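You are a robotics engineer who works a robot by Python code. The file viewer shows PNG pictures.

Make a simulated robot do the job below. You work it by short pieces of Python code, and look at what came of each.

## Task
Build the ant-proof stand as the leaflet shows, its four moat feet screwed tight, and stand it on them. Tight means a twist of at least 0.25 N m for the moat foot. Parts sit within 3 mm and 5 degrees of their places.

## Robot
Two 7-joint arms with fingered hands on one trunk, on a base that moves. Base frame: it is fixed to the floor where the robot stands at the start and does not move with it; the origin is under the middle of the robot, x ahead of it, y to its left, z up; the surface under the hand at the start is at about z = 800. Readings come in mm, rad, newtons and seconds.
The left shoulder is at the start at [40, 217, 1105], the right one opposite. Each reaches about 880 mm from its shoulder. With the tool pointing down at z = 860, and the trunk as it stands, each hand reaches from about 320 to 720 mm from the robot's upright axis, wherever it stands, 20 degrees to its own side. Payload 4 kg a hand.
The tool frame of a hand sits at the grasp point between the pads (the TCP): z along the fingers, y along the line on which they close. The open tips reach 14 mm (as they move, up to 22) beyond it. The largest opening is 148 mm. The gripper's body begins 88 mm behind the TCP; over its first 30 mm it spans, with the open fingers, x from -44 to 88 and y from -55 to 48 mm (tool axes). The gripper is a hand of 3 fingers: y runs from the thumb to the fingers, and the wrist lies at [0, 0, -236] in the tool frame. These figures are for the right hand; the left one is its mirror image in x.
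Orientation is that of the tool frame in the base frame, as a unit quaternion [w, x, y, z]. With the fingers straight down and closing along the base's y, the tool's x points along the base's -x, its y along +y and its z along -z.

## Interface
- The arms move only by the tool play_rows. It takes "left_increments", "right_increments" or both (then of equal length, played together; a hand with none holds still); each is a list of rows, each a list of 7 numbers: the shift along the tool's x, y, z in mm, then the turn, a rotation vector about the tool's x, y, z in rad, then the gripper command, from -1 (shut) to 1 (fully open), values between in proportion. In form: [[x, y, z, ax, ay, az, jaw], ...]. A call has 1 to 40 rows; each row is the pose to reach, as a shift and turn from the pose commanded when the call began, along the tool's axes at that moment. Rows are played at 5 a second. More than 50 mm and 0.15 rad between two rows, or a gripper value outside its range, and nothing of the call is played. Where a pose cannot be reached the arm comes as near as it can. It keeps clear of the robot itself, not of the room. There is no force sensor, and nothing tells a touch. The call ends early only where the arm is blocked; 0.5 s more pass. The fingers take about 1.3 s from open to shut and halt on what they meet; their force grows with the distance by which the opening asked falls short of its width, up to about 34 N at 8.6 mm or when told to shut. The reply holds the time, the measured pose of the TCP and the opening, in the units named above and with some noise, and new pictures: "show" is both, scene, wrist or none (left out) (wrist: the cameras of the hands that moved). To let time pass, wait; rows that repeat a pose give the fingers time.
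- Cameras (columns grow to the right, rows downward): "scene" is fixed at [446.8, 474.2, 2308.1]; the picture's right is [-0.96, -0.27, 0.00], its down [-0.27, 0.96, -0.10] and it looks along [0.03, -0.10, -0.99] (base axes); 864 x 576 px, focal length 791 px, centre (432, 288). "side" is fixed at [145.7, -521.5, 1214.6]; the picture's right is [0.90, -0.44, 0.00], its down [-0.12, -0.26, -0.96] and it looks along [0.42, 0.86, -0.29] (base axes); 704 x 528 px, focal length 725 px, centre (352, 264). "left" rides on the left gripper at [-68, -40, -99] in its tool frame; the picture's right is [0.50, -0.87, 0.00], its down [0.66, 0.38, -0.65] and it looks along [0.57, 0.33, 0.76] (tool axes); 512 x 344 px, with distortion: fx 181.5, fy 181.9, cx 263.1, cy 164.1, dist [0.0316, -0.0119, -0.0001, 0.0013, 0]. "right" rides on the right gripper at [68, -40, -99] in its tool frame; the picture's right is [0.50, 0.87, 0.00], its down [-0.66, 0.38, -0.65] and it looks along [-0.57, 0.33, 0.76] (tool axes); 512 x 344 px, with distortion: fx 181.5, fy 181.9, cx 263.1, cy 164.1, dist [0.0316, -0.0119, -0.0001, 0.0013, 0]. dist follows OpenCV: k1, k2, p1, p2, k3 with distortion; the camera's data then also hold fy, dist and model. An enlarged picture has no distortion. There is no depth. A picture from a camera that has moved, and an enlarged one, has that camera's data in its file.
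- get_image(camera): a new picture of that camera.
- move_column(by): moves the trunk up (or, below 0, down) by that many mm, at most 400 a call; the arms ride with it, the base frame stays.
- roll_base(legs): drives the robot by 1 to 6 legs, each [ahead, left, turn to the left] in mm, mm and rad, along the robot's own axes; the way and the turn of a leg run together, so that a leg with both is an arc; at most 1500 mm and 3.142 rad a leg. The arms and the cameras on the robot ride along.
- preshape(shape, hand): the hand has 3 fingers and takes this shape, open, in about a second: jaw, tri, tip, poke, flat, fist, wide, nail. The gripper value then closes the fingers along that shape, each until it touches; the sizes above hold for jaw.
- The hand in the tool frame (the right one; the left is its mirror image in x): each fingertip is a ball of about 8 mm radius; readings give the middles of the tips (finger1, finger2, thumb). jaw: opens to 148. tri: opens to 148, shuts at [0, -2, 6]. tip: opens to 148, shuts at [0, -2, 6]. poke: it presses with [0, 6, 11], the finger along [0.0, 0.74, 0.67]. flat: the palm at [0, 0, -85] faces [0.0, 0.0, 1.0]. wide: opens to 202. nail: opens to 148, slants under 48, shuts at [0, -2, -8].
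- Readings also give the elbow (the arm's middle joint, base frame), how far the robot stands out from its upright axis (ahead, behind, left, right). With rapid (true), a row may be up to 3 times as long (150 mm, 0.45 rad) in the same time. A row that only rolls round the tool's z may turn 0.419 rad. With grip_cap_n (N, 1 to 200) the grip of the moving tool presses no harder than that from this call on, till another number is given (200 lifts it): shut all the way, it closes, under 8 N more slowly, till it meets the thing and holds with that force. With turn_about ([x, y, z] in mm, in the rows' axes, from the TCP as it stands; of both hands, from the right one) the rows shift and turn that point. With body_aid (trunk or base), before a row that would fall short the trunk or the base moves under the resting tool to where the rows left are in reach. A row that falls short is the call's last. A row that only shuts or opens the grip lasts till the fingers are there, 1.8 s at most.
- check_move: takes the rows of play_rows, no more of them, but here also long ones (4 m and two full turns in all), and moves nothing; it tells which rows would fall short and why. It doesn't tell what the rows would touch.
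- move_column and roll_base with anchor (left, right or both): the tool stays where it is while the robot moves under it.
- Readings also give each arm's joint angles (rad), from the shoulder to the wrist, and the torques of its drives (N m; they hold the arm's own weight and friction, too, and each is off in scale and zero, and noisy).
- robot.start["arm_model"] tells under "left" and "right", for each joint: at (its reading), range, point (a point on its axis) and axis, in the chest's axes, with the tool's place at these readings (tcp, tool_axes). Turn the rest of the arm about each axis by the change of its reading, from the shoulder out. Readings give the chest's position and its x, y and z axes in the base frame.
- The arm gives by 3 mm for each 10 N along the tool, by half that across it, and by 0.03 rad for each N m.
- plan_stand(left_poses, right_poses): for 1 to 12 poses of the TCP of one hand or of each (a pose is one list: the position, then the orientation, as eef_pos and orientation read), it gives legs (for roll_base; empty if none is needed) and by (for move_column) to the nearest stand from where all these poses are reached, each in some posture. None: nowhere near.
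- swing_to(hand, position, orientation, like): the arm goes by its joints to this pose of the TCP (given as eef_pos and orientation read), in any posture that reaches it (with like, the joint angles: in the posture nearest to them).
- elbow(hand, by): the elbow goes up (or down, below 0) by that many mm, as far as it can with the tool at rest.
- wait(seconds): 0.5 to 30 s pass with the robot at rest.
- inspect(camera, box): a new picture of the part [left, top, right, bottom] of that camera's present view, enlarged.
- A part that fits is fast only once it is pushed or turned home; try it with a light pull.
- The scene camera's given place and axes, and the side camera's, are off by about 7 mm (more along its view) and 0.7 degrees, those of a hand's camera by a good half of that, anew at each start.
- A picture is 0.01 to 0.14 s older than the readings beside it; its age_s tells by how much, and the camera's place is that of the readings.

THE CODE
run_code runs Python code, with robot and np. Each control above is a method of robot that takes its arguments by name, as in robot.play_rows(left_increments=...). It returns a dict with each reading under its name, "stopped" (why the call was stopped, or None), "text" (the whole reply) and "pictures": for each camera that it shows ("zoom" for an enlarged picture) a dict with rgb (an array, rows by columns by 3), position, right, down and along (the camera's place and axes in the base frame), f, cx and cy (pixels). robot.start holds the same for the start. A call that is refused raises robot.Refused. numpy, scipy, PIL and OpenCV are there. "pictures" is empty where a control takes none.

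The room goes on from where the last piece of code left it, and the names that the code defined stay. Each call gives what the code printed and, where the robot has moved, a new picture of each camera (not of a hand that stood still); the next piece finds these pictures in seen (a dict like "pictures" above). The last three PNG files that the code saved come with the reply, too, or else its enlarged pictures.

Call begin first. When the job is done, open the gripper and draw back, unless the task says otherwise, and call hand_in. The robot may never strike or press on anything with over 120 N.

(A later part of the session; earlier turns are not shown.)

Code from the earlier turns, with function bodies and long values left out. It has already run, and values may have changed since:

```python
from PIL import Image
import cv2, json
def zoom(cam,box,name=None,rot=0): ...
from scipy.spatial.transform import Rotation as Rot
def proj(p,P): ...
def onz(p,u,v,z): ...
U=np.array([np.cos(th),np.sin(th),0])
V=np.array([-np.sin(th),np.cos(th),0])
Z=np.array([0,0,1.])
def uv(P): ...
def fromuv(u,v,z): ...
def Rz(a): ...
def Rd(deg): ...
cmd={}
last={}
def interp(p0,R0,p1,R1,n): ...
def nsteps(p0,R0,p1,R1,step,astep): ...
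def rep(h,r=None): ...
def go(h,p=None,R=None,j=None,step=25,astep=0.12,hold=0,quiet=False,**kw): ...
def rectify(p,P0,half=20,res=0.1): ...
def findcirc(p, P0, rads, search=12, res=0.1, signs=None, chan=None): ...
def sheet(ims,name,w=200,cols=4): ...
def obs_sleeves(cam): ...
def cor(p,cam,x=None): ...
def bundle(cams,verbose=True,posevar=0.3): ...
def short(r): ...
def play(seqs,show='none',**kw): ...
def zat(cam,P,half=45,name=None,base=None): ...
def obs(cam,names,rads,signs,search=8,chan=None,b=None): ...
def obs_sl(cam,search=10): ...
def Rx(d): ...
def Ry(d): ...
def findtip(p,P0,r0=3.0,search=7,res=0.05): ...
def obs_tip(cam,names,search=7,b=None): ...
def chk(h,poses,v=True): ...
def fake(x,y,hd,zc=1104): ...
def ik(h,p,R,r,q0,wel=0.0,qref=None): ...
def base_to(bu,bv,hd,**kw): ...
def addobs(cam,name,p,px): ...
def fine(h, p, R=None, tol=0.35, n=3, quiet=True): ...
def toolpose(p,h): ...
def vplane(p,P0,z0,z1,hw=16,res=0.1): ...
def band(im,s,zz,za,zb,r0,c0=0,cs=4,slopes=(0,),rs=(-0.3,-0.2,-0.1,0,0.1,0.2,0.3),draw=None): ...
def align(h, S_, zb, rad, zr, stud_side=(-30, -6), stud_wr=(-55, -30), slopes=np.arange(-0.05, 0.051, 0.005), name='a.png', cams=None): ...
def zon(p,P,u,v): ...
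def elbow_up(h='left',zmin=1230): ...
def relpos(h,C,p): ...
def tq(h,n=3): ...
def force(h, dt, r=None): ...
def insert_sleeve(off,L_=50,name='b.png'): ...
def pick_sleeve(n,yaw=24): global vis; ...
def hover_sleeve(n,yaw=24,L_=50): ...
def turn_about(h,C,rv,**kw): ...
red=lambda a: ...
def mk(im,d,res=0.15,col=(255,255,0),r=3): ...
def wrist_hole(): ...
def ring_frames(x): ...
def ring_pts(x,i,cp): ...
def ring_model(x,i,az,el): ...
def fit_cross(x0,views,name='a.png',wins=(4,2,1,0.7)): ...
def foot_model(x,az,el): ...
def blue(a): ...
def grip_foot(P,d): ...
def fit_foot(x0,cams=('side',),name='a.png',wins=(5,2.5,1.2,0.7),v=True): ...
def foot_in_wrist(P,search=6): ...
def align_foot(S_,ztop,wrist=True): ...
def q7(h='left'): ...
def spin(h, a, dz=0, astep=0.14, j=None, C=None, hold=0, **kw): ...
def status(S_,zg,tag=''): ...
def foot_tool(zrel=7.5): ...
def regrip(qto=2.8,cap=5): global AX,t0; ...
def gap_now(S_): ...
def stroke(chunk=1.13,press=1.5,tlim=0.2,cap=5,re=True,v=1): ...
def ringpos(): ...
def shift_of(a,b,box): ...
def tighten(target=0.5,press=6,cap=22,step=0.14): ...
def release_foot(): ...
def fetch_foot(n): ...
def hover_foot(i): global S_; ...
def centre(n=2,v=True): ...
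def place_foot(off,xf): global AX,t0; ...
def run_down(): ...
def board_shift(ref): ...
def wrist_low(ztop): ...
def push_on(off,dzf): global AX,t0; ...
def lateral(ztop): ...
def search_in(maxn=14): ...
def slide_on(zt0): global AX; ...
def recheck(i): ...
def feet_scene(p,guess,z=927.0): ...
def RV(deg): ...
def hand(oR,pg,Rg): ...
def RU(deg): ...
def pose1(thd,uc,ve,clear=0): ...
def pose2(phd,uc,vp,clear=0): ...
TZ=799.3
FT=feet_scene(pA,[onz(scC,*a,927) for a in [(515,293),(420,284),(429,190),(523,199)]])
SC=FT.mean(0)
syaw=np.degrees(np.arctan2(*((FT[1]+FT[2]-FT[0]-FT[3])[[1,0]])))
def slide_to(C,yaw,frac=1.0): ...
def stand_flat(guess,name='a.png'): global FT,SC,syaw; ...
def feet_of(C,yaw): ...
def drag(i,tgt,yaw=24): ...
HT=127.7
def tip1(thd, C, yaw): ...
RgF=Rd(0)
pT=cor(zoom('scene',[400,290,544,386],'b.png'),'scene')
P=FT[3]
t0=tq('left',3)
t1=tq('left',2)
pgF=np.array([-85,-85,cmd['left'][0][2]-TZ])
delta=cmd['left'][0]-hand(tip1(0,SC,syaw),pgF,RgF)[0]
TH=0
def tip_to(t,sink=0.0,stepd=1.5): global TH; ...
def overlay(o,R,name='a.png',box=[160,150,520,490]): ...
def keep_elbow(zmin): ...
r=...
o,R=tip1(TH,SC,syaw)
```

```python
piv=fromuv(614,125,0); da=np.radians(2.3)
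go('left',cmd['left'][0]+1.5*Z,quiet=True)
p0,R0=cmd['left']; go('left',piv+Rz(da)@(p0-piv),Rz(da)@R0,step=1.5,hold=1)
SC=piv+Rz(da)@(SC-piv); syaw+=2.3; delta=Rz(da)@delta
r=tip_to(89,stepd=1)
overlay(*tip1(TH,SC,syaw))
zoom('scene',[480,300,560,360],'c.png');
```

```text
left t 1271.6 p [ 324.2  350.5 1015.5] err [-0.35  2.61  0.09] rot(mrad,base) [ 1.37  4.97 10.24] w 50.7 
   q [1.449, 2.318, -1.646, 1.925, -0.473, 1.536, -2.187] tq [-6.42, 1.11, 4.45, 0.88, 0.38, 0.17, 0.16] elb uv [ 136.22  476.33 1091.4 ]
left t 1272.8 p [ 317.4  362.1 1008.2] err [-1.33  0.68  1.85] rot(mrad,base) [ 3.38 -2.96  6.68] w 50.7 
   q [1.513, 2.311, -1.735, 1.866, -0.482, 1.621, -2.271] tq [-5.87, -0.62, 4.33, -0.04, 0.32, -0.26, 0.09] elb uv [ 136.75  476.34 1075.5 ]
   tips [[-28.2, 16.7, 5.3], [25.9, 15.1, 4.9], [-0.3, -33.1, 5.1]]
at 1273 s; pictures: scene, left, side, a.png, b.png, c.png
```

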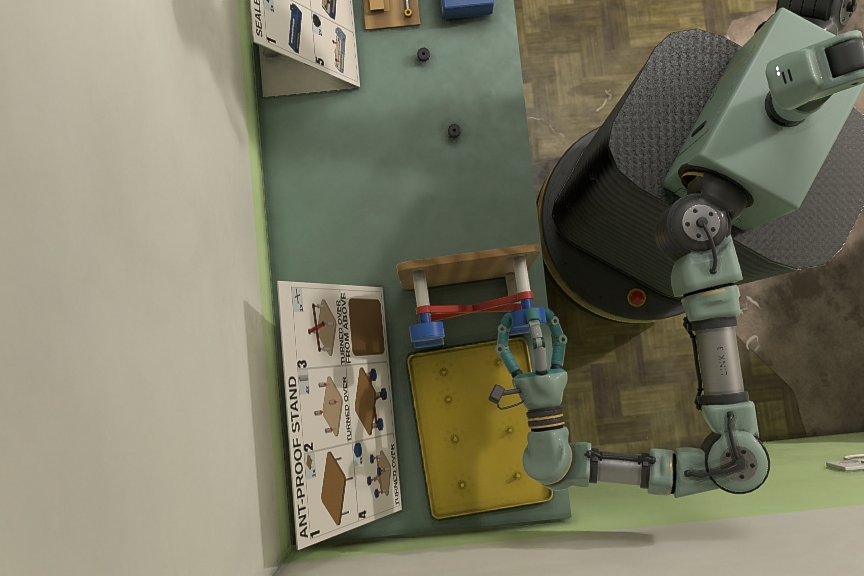

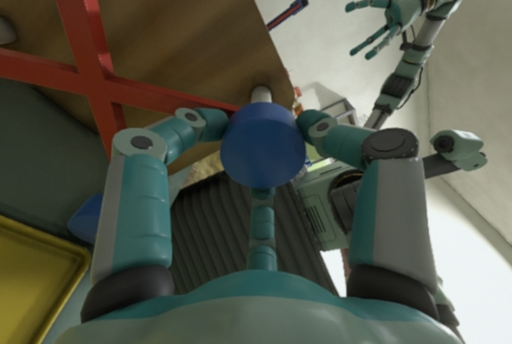

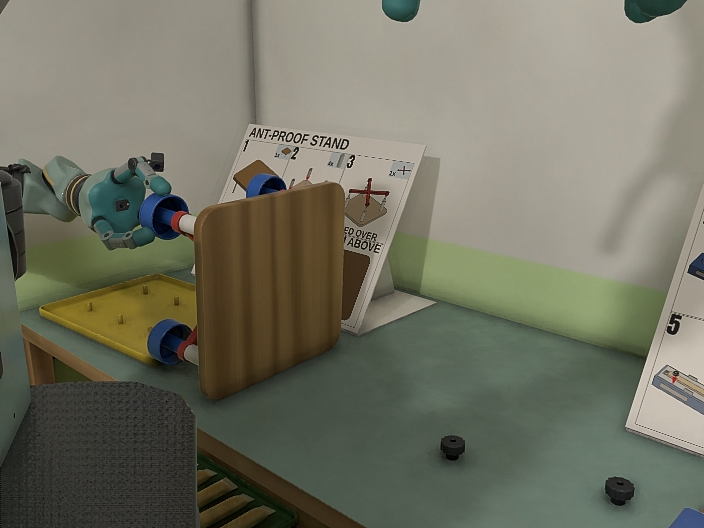

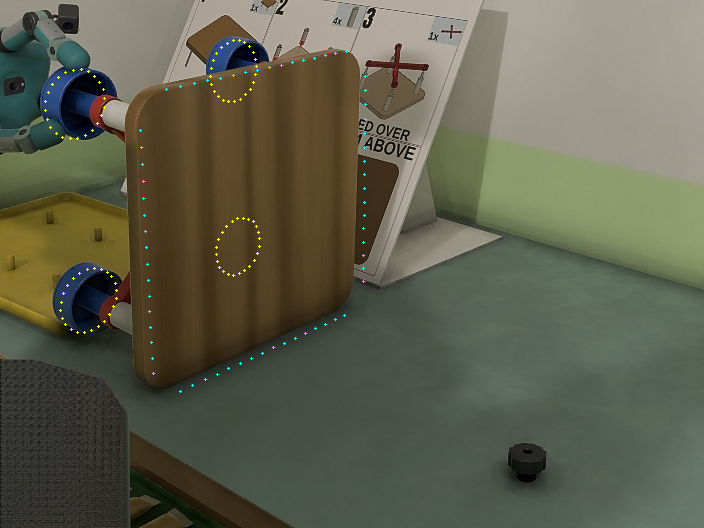

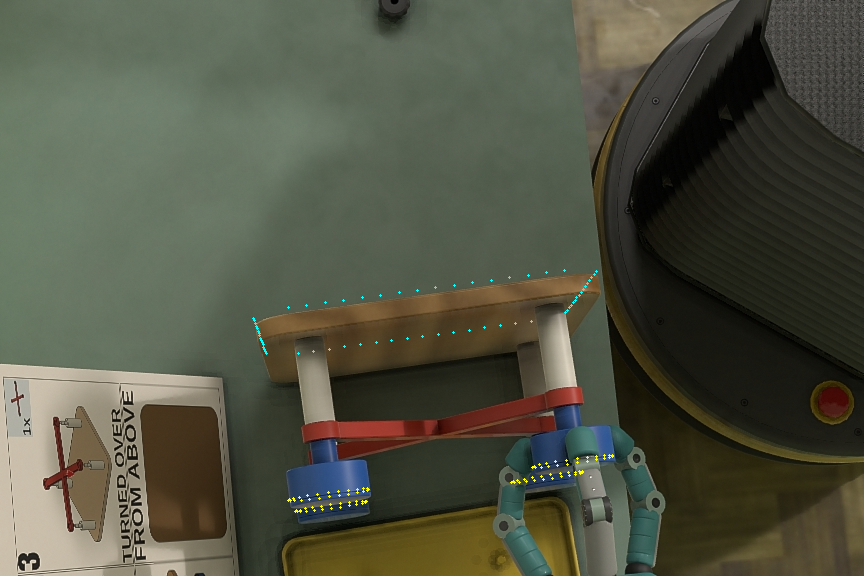

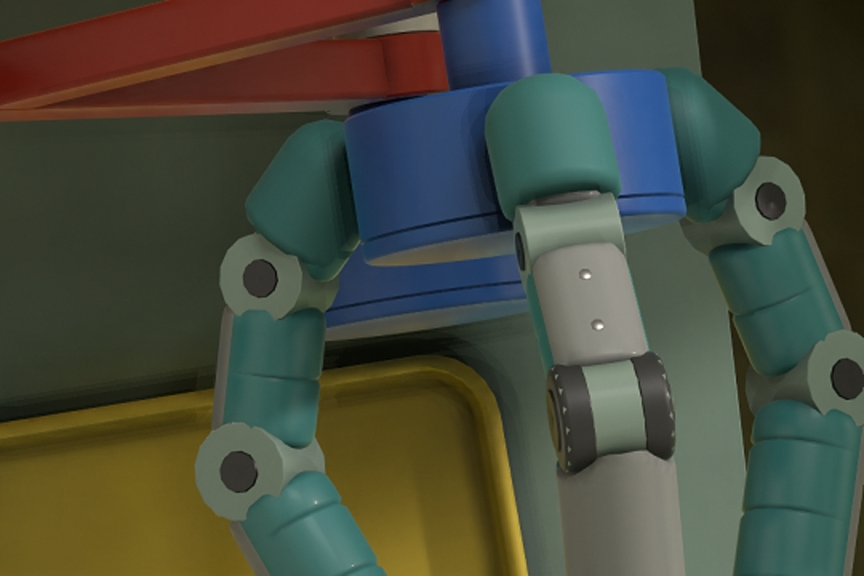

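```python
print(TH, SC, syaw, pgF, RgF, delta)
from PIL import Image
r=robot.get_image(camera='side'); Image.fromarray(r['pictures']['side']['rgb']).save('a.png')
r=robot.get_image(camera='scene'); Image.fromarray(r['pictures']['scene']['rgb']).save('b.png')
r=robot.get_image(camera='left'); Image.fromarray(r['pictures']['left']['rgb']).save('c.png')
print(r['text'])
```

```text
89 [492.7  177.62 927.  ] 23.284233073329105 [-85.  -85.  119.2] [[-1.  0.  0.]
 [ 0.  1.  0.]
 [ 0.  0. -1.]] [-2.76  0.99  0.  ]
taken
at 1273 s; pictures: a.png, b.png, c.png
```

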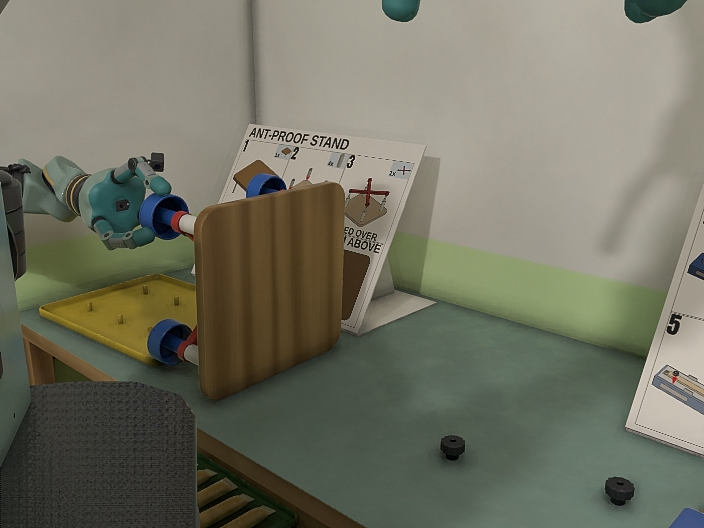

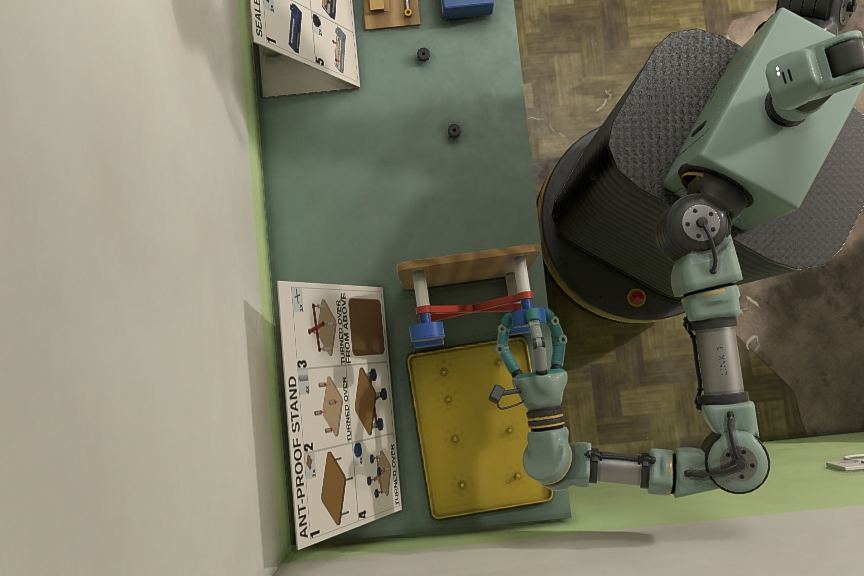

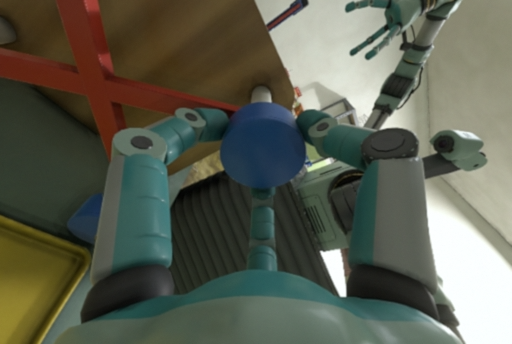

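```python
t0=tq('left',3)
tip_to(91.5,stepd=1)
t1=tq('left',3); print(force('left',t1-t0))
tip_to(93.5,stepd=1)
t2=tq('left',3); print(force('left',t2-t0))
print(t0,t1,t2)
zoom('side',[120,290,260,410],'a.png')
zoom('scene',[380,280,560,400],'b.png')
```

```text
left t 1275.3 p [ 314.2  370.2 1003.5] err [-1.    0.58  2.04] rot(mrad,base) [ 0.51 -1.65  5.35] w 50.7 
   q [1.552, 2.307, -1.787, 1.826, -0.487, 1.681, -2.316] tq [-5.75, -2.02, 4.0, -0.05, 0.25, -0.27, 0.11] elb uv [ 136.23  475.79 1065.5 ]
   tips [[-28.2, 16.7, 5.3], [25.2, 15.0, 4.5], [-0.3, -33.1, 5.1]]
[-0.22  1.27  0.63]
left t 1278.0 p [311.6 377.  999.3] err [-0.84  0.96  1.84] rot(mrad,base) [-3.48 -2.36  7.03] w 51.0 
   q [1.585, 2.307, -1.831, 1.794, -0.492, 1.723, -2.353] tq [-5.95, -2.52, 4.29, -0.03, 0.15, -0.47, 0.13] elb uv [ 136.67  474.67 1051.9 ]
   tips [[-28.2, 16.7, 5.3], [25.2, 15.0, 4.5], [-0.3, -33.1, 5.1]]
[-1.67  1.5   0.59]
[-5.98 -0.75  4.55  0.09  0.38 -0.33  0.12] [-6.19 -1.53  4.35  0.28  0.21 -0.36  0.17] [-6.34 -2.21  4.43  0.07  0.26 -0.54  0.12]
at 1280 s; pictures: scene, left, side, a.png, b.png
```

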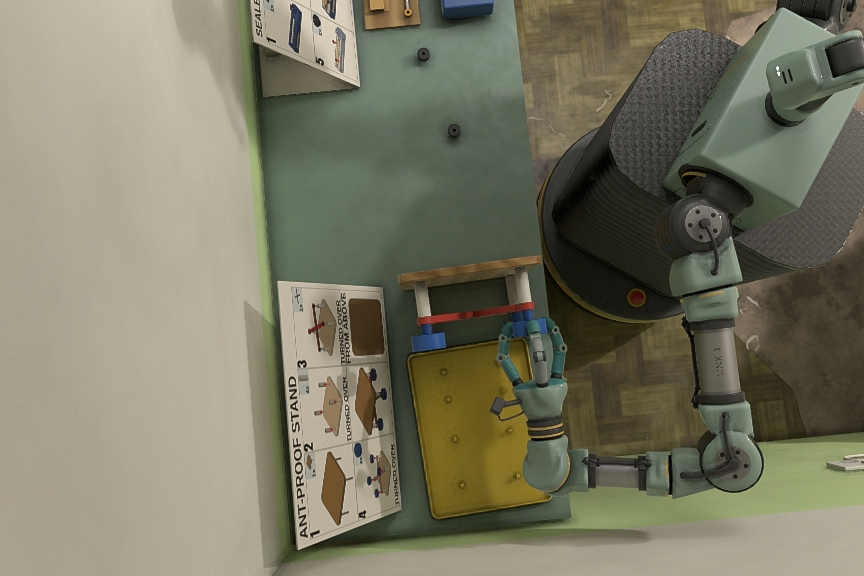

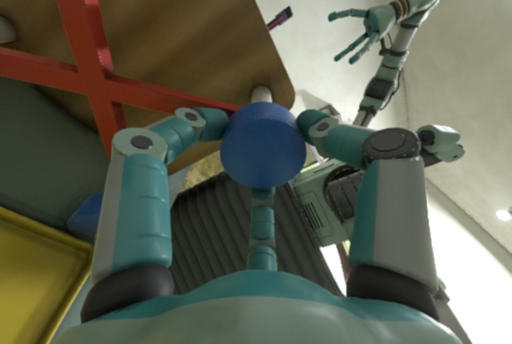

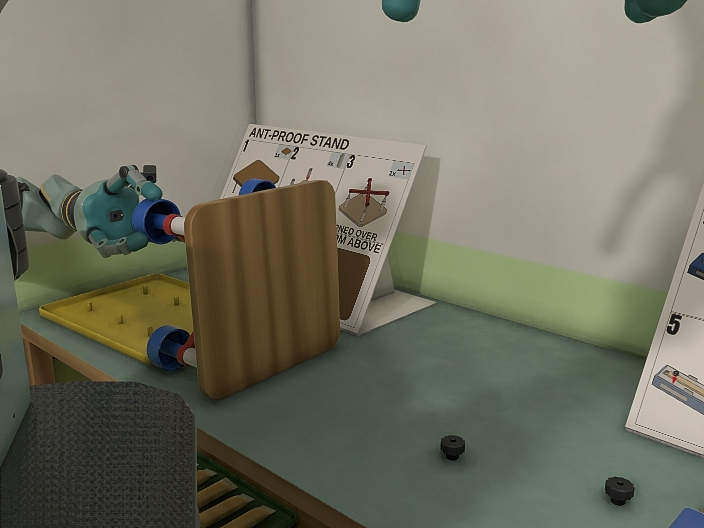

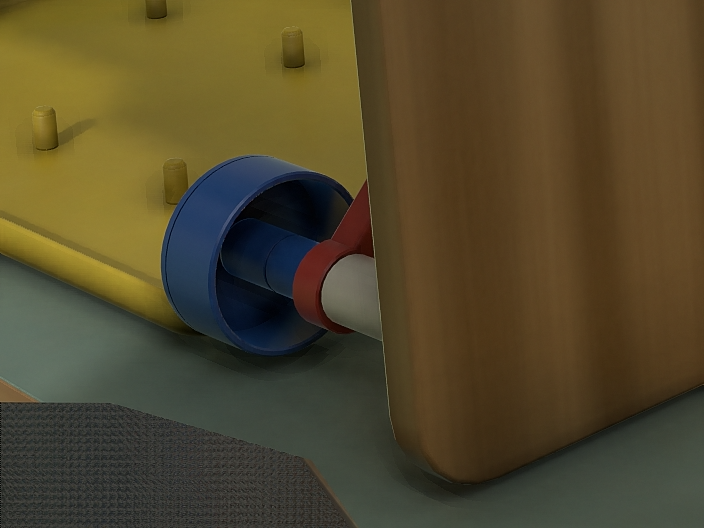

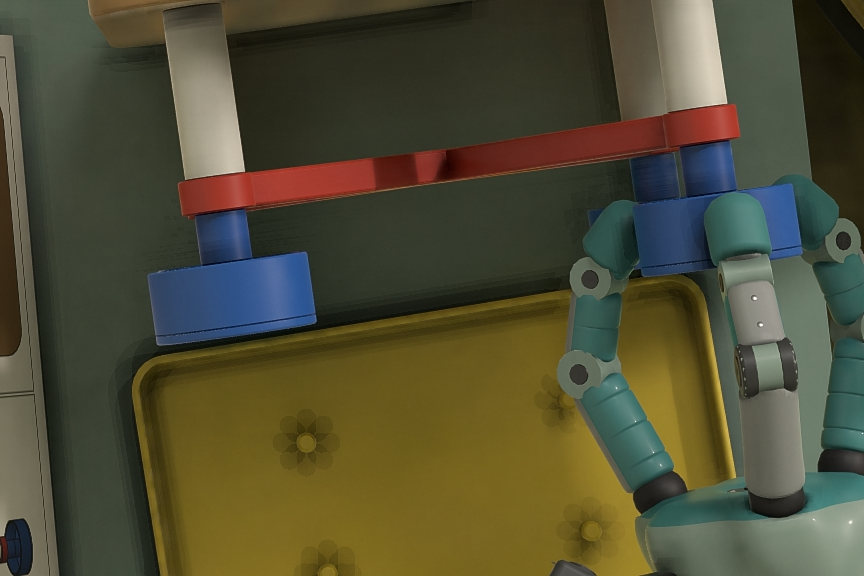

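```python
p0_,R0_=cmd['left']
tb=tq('left',3); print(tb)
for a in (0.03,0.06,0.09,0.12):
    go('left',p0_,R0_@Rz(a),quiet=True,hold=1)
    t1=tq('left',2); r=last['r']
    print(a,'t7 %.2f'%t1[6],'q7',q7(),force('left',t1-tb),r['left_fingertips'])
    if t1[6]<-0.42: break
zoom('side',[120,150,400,420],'a.png')
```

```text
[-6.16 -2.04  4.49  0.19  0.27 -0.52  0.12]
0.03 t7 -0.02 q7 -2.368 [2.18 0.97 0.42] [[-27.8, 17.3, 4.6], [25.3, 14.1, 4.9], [-0.3, -33.1, 5.1]]
0.06 t7 -0.16 q7 -2.384 [1.62 1.11 0.07] [[-27.6, 17.4, 5.8], [25.3, 14.1, 4.9], [-0.3, -33.1, 5.1]]
0.09 t7 -0.37 q7 -2.398 [ 1.13  0.71 -0.81] [[-27.6, 16.7, 5.1], [25.3, 14.1, 4.9], [-0.3, -33.1, 5.1]]
0.12 t7 -0.41 q7 -2.417 [ 0.29  0.91 -0.95] [[-27.6, 16.7, 5.1], [25.3, 14.1, 4.9], [-0.3, -33.1, 5.1]]
at 1289 s; pictures: scene, left, side, a.png
```

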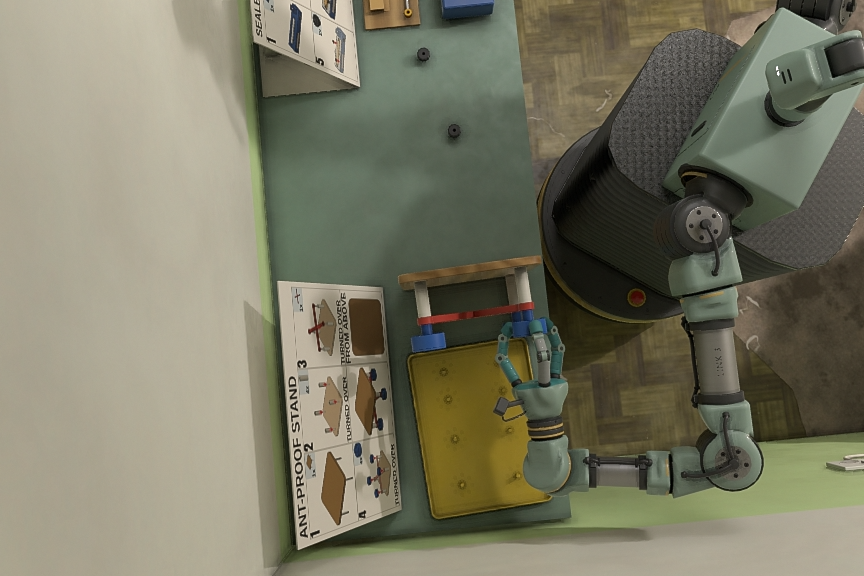

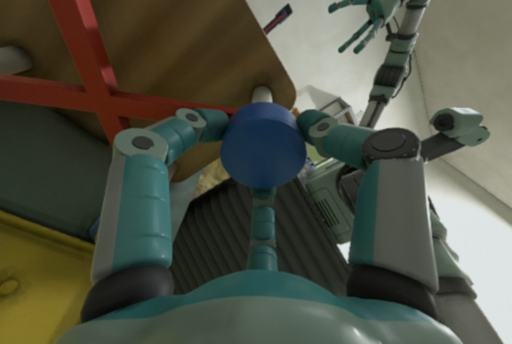

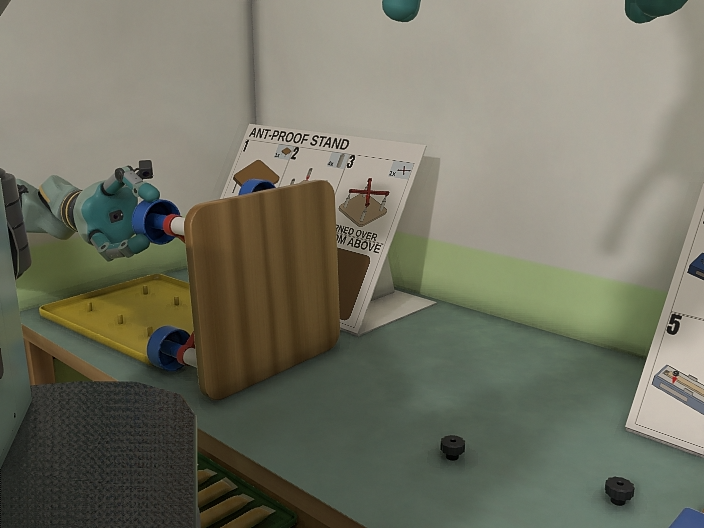

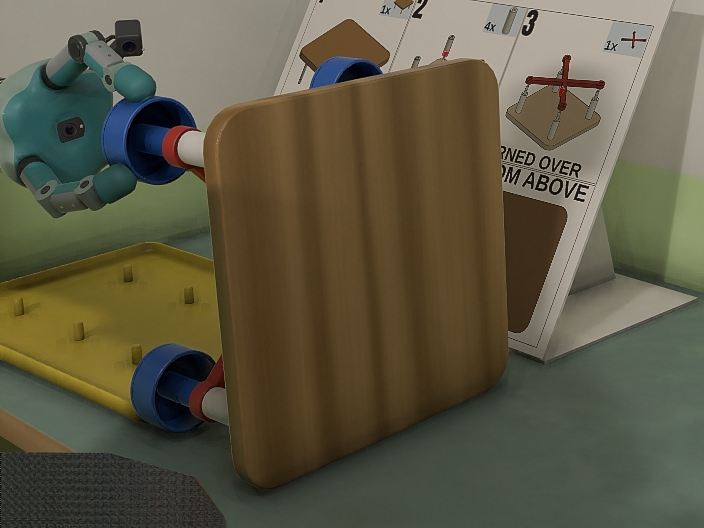

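```python
go('left',p0_,R0_@Rz(0.09),quiet=True,hold=1); print(tq('left',1))
for j in (-0.25,-0.1,0.1):
    go('left',j=j,hold=1,quiet=True); print(last['r']['left_gripper_width'],last['r']['left_fingertips'])
keep_elbow(1060)
p,R=cmd['left']
chk('left',[(p-27*R[:,2],R)])
print('wrist end uv',uv(p-(288+27)*R[:,2]))
zoom('side',[60,130,360,420],'a.png')
```

```text
[-5.77 -1.98  5.11  0.6   0.45 -0.35 -0.24]
55.7 [[-31.1, 16.9, 4.7], [28.3, 15.7, 6.1], [0.2, -35.6, 5.1]]
68.1 [[-35.8, 21.0, 4.9], [36.0, 20.9, 6.1], [0.3, -40.8, 5.1]]
80.2 [[-42.2, 23.4, 5.0], [41.6, 24.3, 6.4], [0.7, -48.9, 4.6]]
   elbow 1043.7 -> [ 146.79  475.51 1090.7 ] [1.433, 2.278, -1.833, 1.792, -0.412, 1.744, -2.59]
[301.79 400.79 995.82] every row is in reach
wrist end uv [407.13 558.27 978.23]
at 1294 s; pictures: scene, left, side, a.png
```

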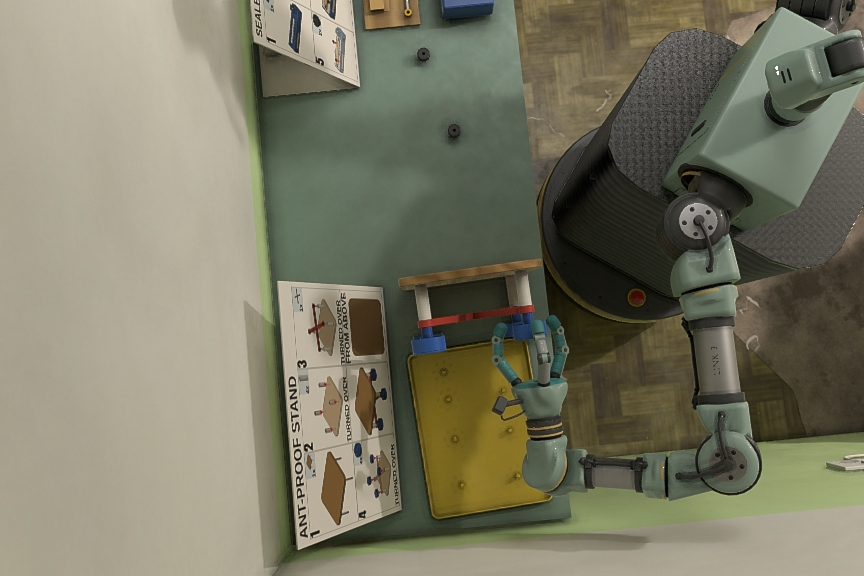

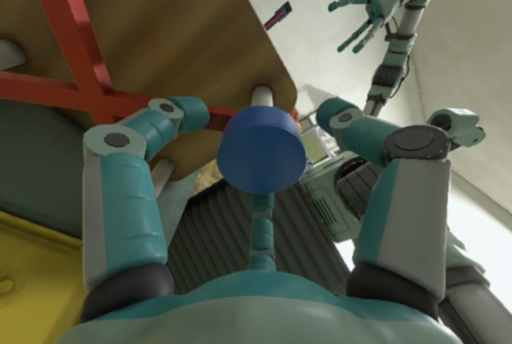

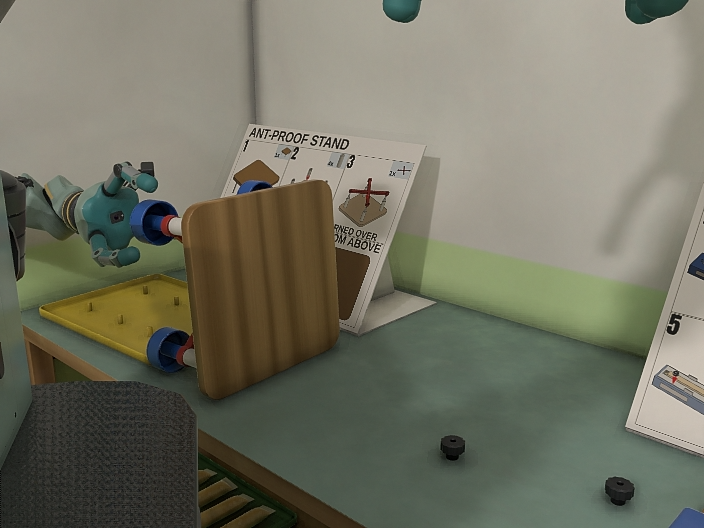

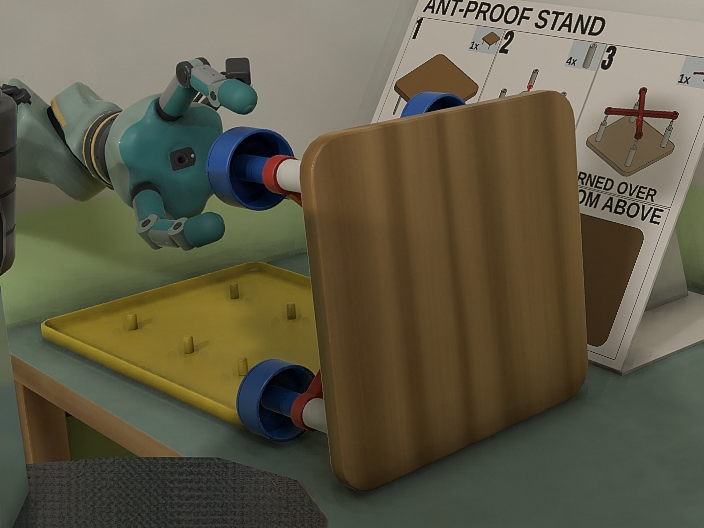

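```python
p,R=cmd['left']
go('left',p-25*R[:,2],step=10)
p,R=cmd['left']
chk('left',[(p+Z*60,R),(p+Z*120-V*20,R)])
go('left',p+Z*60,step=20)
keep_elbow(1110)
```

```text
left t 1295.1 p [302.  399.2 996.3] err [-0.58  0.24  0.36] rot(mrad,base) [-3.95  0.61  1.55] w 80.2 
   q [1.452, 2.279, -1.843, 1.703, -0.478, 1.861, -2.627] tq [-5.49, 1.8, 5.09, -0.65, 0.74, 0.66, 0.02] elb uv [ 145.31  474.67 1084.3 ]
[ 309.52  380.2  1115.94] every row is in reach
left t 1296.3 p [ 303.6  398.3 1056. ] err [ 1.02 -0.66  0.06] rot(mrad,base) [-0.25 -2.99  0.4 ] w 80.2 
   q [1.375, 2.316, -1.648, 1.728, -0.421, 1.862, -2.496] tq [-5.9, 3.09, 5.36, -0.52, 0.99, 0.63, 0.14] elb uv [ 136.26  472.69 1107.2 ]
   elbow 1107.2 -> [ 146.88  468.54 1133.1 ] [1.253, 2.307, -1.66, 1.728, -0.367, 1.892, -2.623]
at 1297 s; pictures: scene, left, side
```

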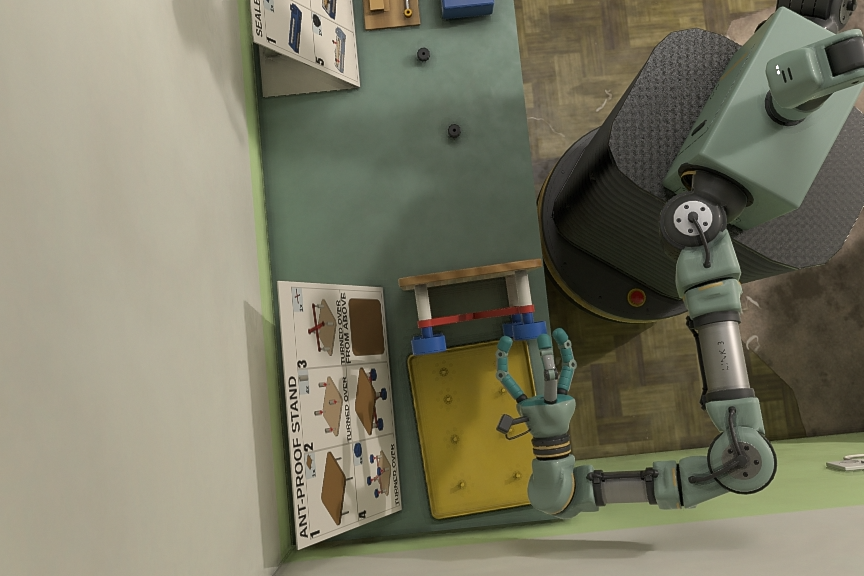

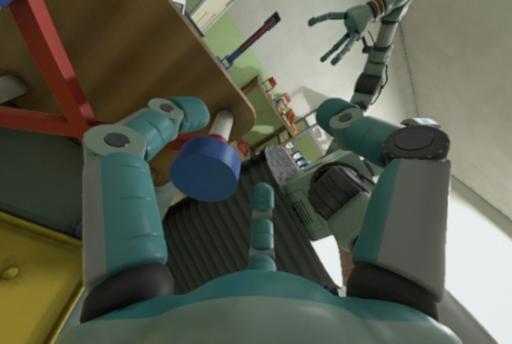

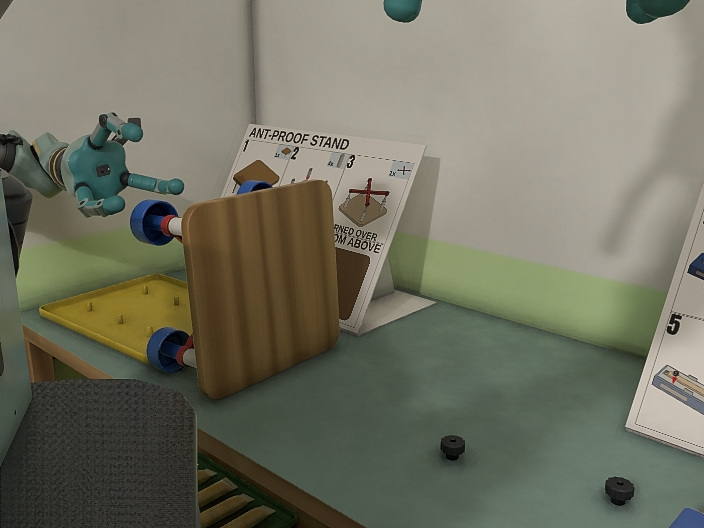

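```python
p,R=cmd['left']
go('left',p+Z*55-V*15,step=20,quiet=True); keep_elbow(1170)
p,R=cmd['left']
print(Rd(syaw))
pt=fromuv(490,215,1105); Rt=Rd(syaw)
path=interp(p,R,pt,Rt,4)
print(Rot.from_matrix(Rt@R.T).as_rotvec())
chk('left',path)
for a,b in path[:2]:
    r=go('left',a,b,step=20,astep=0.1)
    if r.get('bad'): break
    keep_elbow(1200)
```

```text
elbow 1164.8 -> [ 143.49  454.77 1190.  ] [1.047, 2.365, -1.499, 1.784, -0.229, 1.902, -2.642]
[[-0.92 -0.4   0.  ]
 [-0.4   0.92  0.  ]
 [ 0.    0.   -1.  ]]
[1.47 0.71 0.07]
[ 384.97  371.64 1105.  ] every row is in reach
left t 1300.7 p [ 326.2  381.4 1108.8] err [-0.88 -0.18 -0.65] rot(mrad,base) [-2.72 -2.84  3.27] w 80.2 
   q [0.845, 2.435, -1.223, 1.766, -0.363, 1.745, -2.409] tq [-5.03, 9.67, 4.9, -2.24, 0.96, 0.34, 0.11] elb uv [ 149.18  430.38 1242.2 ]
left t 1302.3 p [ 345.7  377.  1108.4] err [-0.68 -1.27  0.43] rot(mrad,base) [-2.9  -3.24  1.78] w 80.3 
   q [0.803, 2.423, -0.894, 1.773, -0.709, 1.672, -1.997] tq [-3.52, 9.0, 4.98, -3.16, 0.58, 0.26, 0.13] elb uv [ 159.35  424.16 1260.2 ]
at 1302 s; pictures: scene, left, side
```

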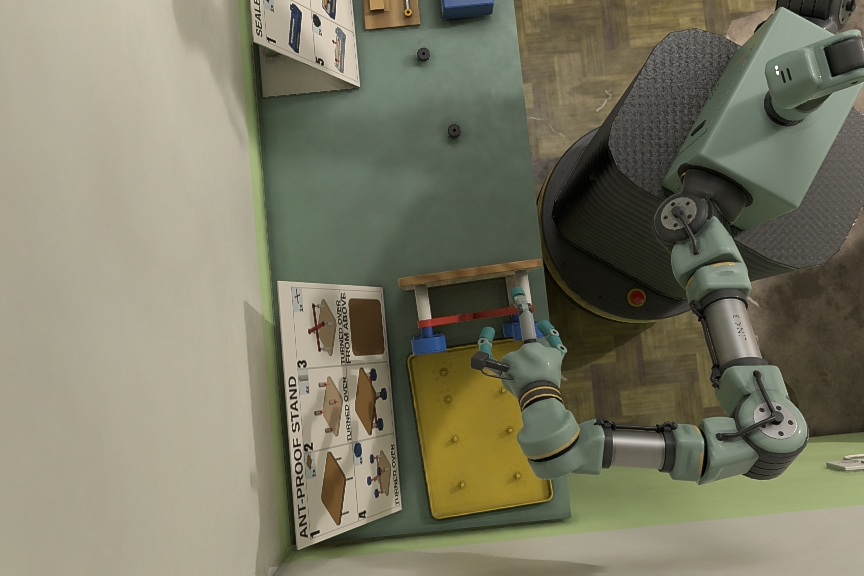

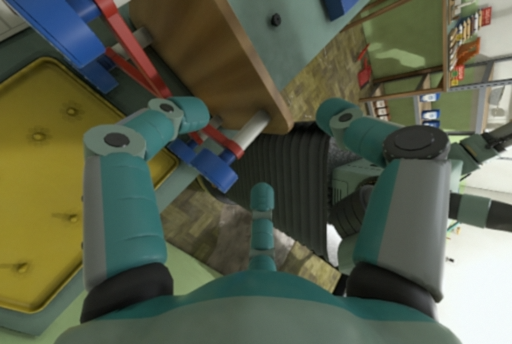

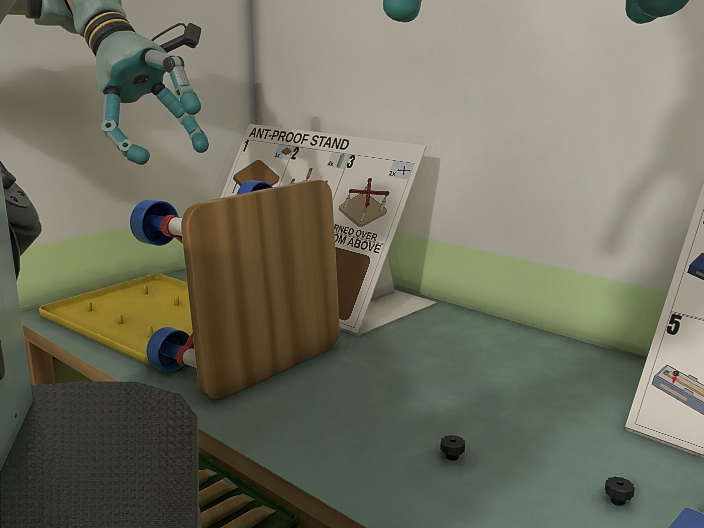

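```python
o,Rs=tip1(94.3,SC,syaw); o=o+Rs[:,2]*4
print(uv(o),Rs)
overlay(o,Rs,box=[110,160,430,420])
```

```text
[516.79 128.5  919.67] [[ 0.92  0.03 -0.39]
 [ 0.4  -0.07  0.92]
 [-0.   -1.   -0.07]]
at 1302 s; pictures: a.png, b.png
```

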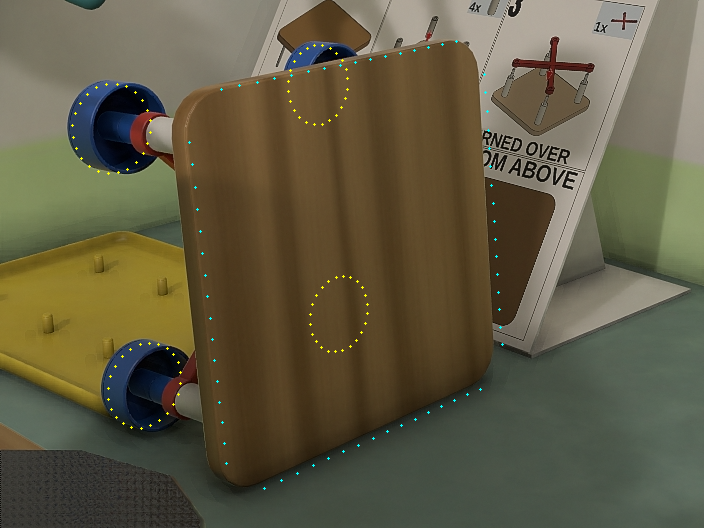

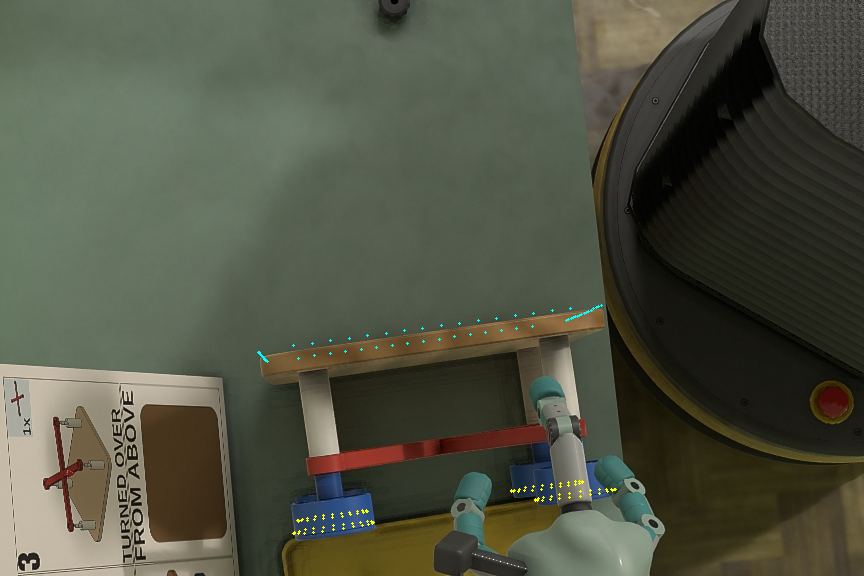

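```python
o=o+Rs[:,2]*4-1.7*U
PV=np.array([0,113,127.7])
piv0=o+Rs@PV; print('pivot',uv(piv0))
R0s=Rz(np.radians(syaw)); EX,EY=R0s[:,0],R0s[:,1]
def pose3(phd,piv):
    R=Rot.from_rotvec(-EX*np.radians(90+phd)).as_matrix()@R0s
    return piv-R@PV,R
pg3=np.array([0,-100,11.85]); Rg3=np.array([[-1.,0,0],[0,0,1],[0,1,0]])
piv0[2]=TZ
pG,RG=hand(pose3(4.0,piv0),pg3,Rg3); print(uv(pG),RG)
p,R=cmd['left']
pA=pG-RG[:,2]*75
path=interp(p,R,pA,RG,3)
chk('left',path+[(pG,RG)])
for a,b in path:
    r=go('left',a,b,j=0.0,step=20,astep=0.1)
    if r.get('bad'): break
    keep_elbow(1250)
```

```text
pivot [508.7  251.19 797.12]
[ 513.94  150.61 1019.86] [[-0.92 -0.39  0.03]
 [-0.4   0.92 -0.06]
 [-0.   -0.07 -1.  ]]
[ 429.77  319.56 1019.86] every row is in reach
left t 1303.4 p [ 372.   359.9 1103.2] err [-1.48 -0.4  -0.34] rot(mrad,base) [2.39 0.31 5.3 ] w 73.8 
   q [0.698, 2.361, -0.628, 1.82, -0.941, 1.656, -1.702] tq [-1.25, 9.89, 4.61, -2.83, 0.41, -0.01, 0.11] elb uv [ 193.64  413.08 1272.9 ]
left t 1304.6 p [ 400.5  342.8 1100.1] err [-0.09  0.47  0.99] rot(mrad,base) [ 3.13 -5.76 -0.16] w 73.9 
   q [0.48, 2.34, -0.361, 1.84, -1.124, 1.691, -1.504] tq [1.75, 10.54, 4.49, -3.2, 0.25, -0.19, 0.13] elb uv [ 237.74  385.89 1298.5 ]
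left t 1305.8 p [ 427.4  325.  1094.5] err [-0.3   0.63 -0.18] rot(mrad,base) [-0.46  4.1   0.43] w 73.9 
   q [0.211, 2.344, -0.089, 1.82, -1.314, 1.806, -1.367] tq [4.15, 10.63, 3.87, -4.02, 0.16, -0.18, 0.13] elb uv [ 285.56  337.6  1318.9 ]
at 1306 s; pictures: scene, left, side
```

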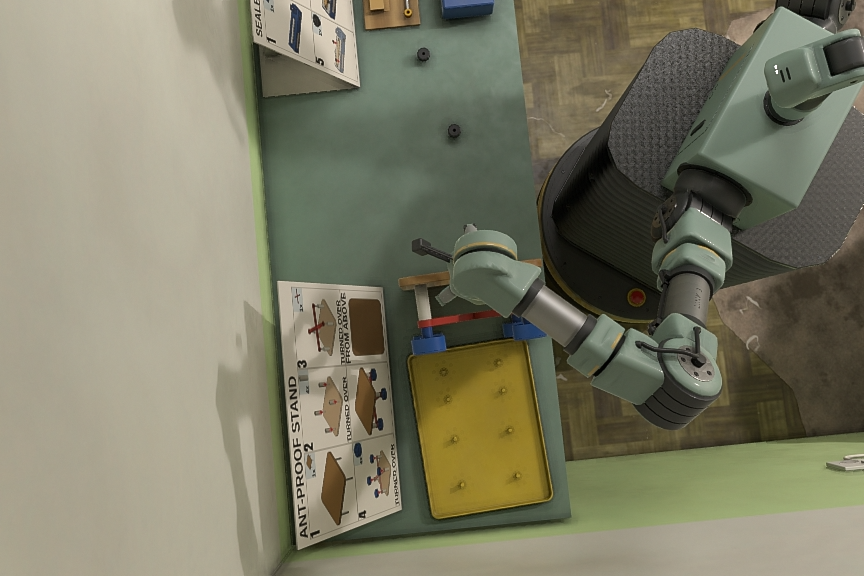

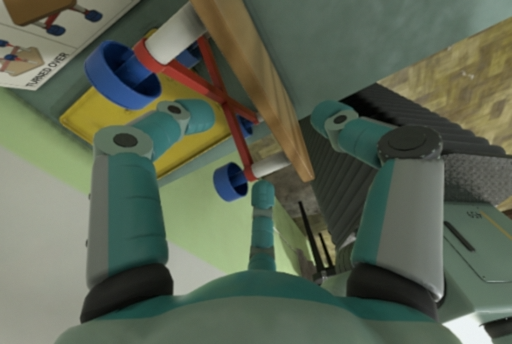

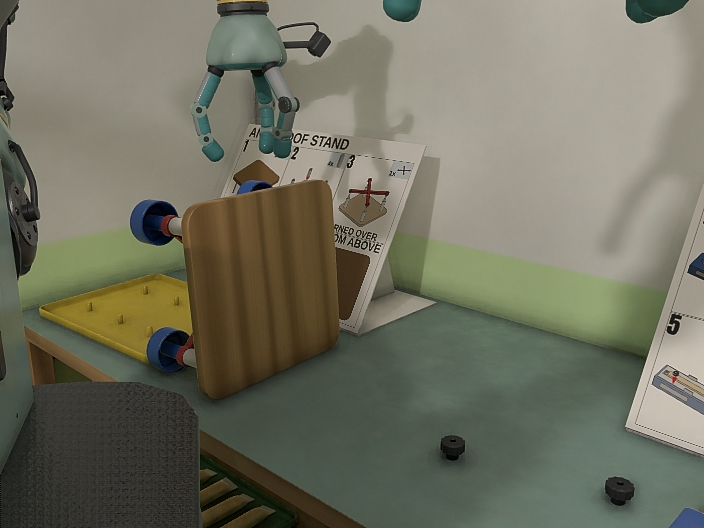

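```python
pivT=fromuv(516,3,TZ)
path=[(pG,RG),hand(pose3(17,piv0-EY*45+Z*15),pg3,Rg3),hand(pose3(17,pivT+Z*15),pg3,Rg3)]+[hand(pose3(a,pivT),pg3,Rg3) for a in (17,30,45,60,75,90)]
pe,Re=path[-1]; path.append((pe-42*Re[:,2],Re))
for a,b in path: print(uv(a),uv(a-288*b[:,2]))
chk('left',path)
go('left',pG-RG[:,2]*42,RG,step=15)
pic=cor(robot.get_image(camera='left')['pictures']['left'],'left')
z=zoom('left',[150,10,370,200]); z=cor(z,'left'); im=z['rgb'].copy()
oo,RR=pose3(4.0,piv0)
s=np.arange(-100,101,10.)
for zz,c in ((0,(0,255,255)),(13.7,(255,255,0))):
    for q in proj(z,oo+np.stack([s,-120+0*s,zz+0*s],1)@RR.T): cv2.circle(im,(int(round(q[0])),int(round(q[1]))),1,c,-1)
Image.fromarray(im).save('a.png')
```

```text
[ 513.94  150.61 1019.86] [ 512.89  170.68 1307.16]
[ 513.57  157.8  1051.86] [ 509.18  241.89 1327.28]
[ 518.53  -45.45 1051.86] [ 514.14   38.64 1327.28]
[ 518.53  -45.45 1036.86] [ 514.14   38.64 1312.28]
[ 515.68    9.16 1041.69] [ 508.18  152.97 1291.1 ]
[ 512.42   71.6  1031.83] [ 501.82  274.97 1235.48]
[ 509.41  129.37 1006.13] [ 496.43  378.44 1150.13]
[506.85 178.52 966.33] [ 492.37  456.33 1040.87]
[504.91 215.71 915.15] [489.92 503.32 915.15]
[502.72 257.65 915.15] [487.73 545.26 915.15]
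[382.11 416.06 915.15] every row is in reach
left t 1307.0 p [ 427.8  321.7 1061.8] err [-0.81 -0.55  0.04] rot(mrad,base) [-0.46  4.1   0.43] w 73.9 
   q [0.211, 2.292, -0.108, 1.899, -1.337, 1.723, -1.272] tq [5.22, 11.06, 3.7, -3.37, 0.09, -0.15, 0.13] elb uv [ 293.67  349.42 1307.  ]
at 1307 s; pictures: scene, left, side, a.png
```

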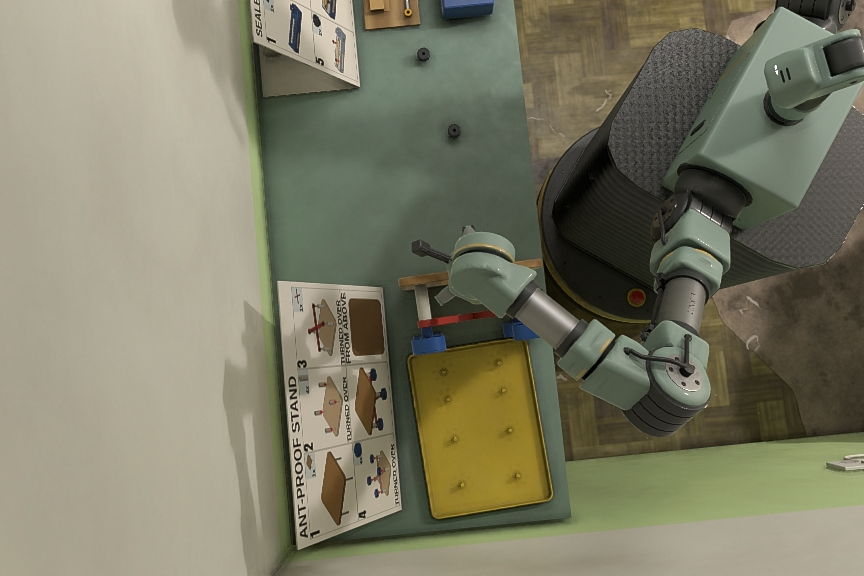

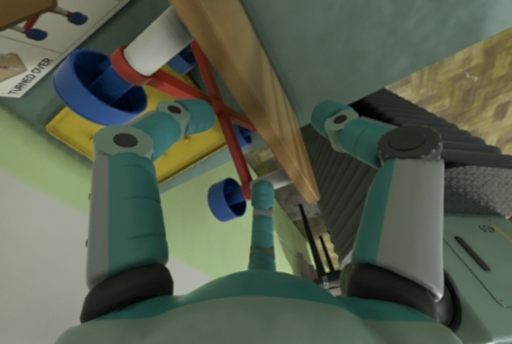

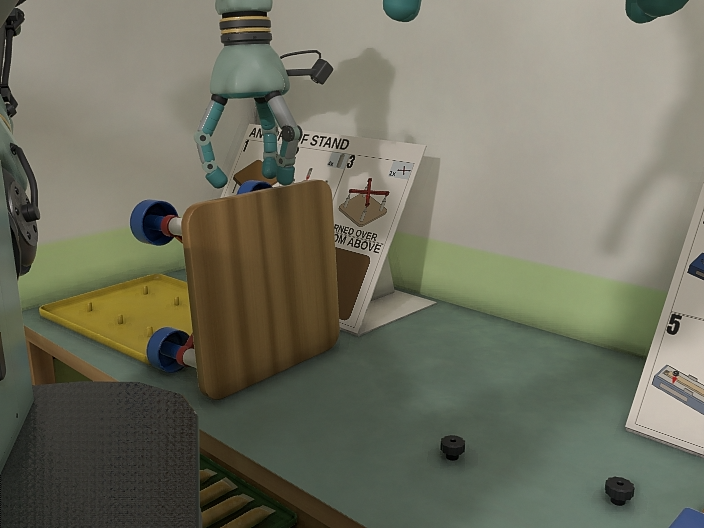

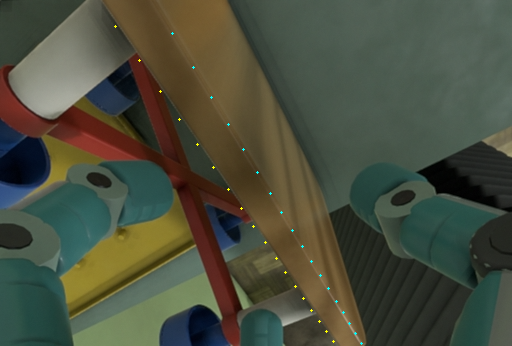

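```python
pg3=np.array([0,-96,11.2])
pG,RG=hand(pose3(4.0,piv0),pg3,Rg3)
go('left',pG,RG,step=12)
t0=tq('left',3)
go('left',j=-0.4,hold=1,quiet=True); print(last['r']['left_fingertips'])
go('left',j=-1,hold=3,grip_cap_n=22); print(last['r']['left_fingertips'])
t1=tq('left',3); print(force('left',t1-t0), t1-t0)
zoom('side',[170,90,370,260],'a.png')
```

```text
left t 1308.3 p [ 430.5  317.9 1016.9] err [ 0.37 -0.81  0.98] rot(mrad,base) [-0.79 -4.21 -1.27] w 73.9 
   q [0.211, 2.218, -0.148, 2.005, -1.388, 1.606, -1.141] tq [5.55, 11.9, 3.92, -2.87, 0.07, -0.23, 0.15] elb uv [ 308.5   363.02 1283.  ]
[[-25.8, 14.4, 6.3], [25.8, 15.0, 5.5], [-0.3, -29.9, 7.2]]
left t 1314.0 p [ 429.2  318.2 1016.3] err [-0.93 -0.51  0.38] rot(mrad,base) [-0.79 -4.21 -1.27] w 15.2 
   q [0.215, 2.217, -0.152, 2.009, -1.389, 1.604, -1.138] tq [6.17, 13.33, 4.78, -3.18, 0.51, 0.16, 0.06] elb uv [ 308.37  364.67 1282.5 ]
[[-2.0, 6.3, 5.6], [8.0, 6.8, 1.7], [0.1, -16.5, 5.3]]
[ 0.73  1.14 -3.6 ] [ 1.09  0.94  0.84 -0.21  0.35  0.11  0.04]
at 1316 s; pictures: scene, left, side, a.png
```

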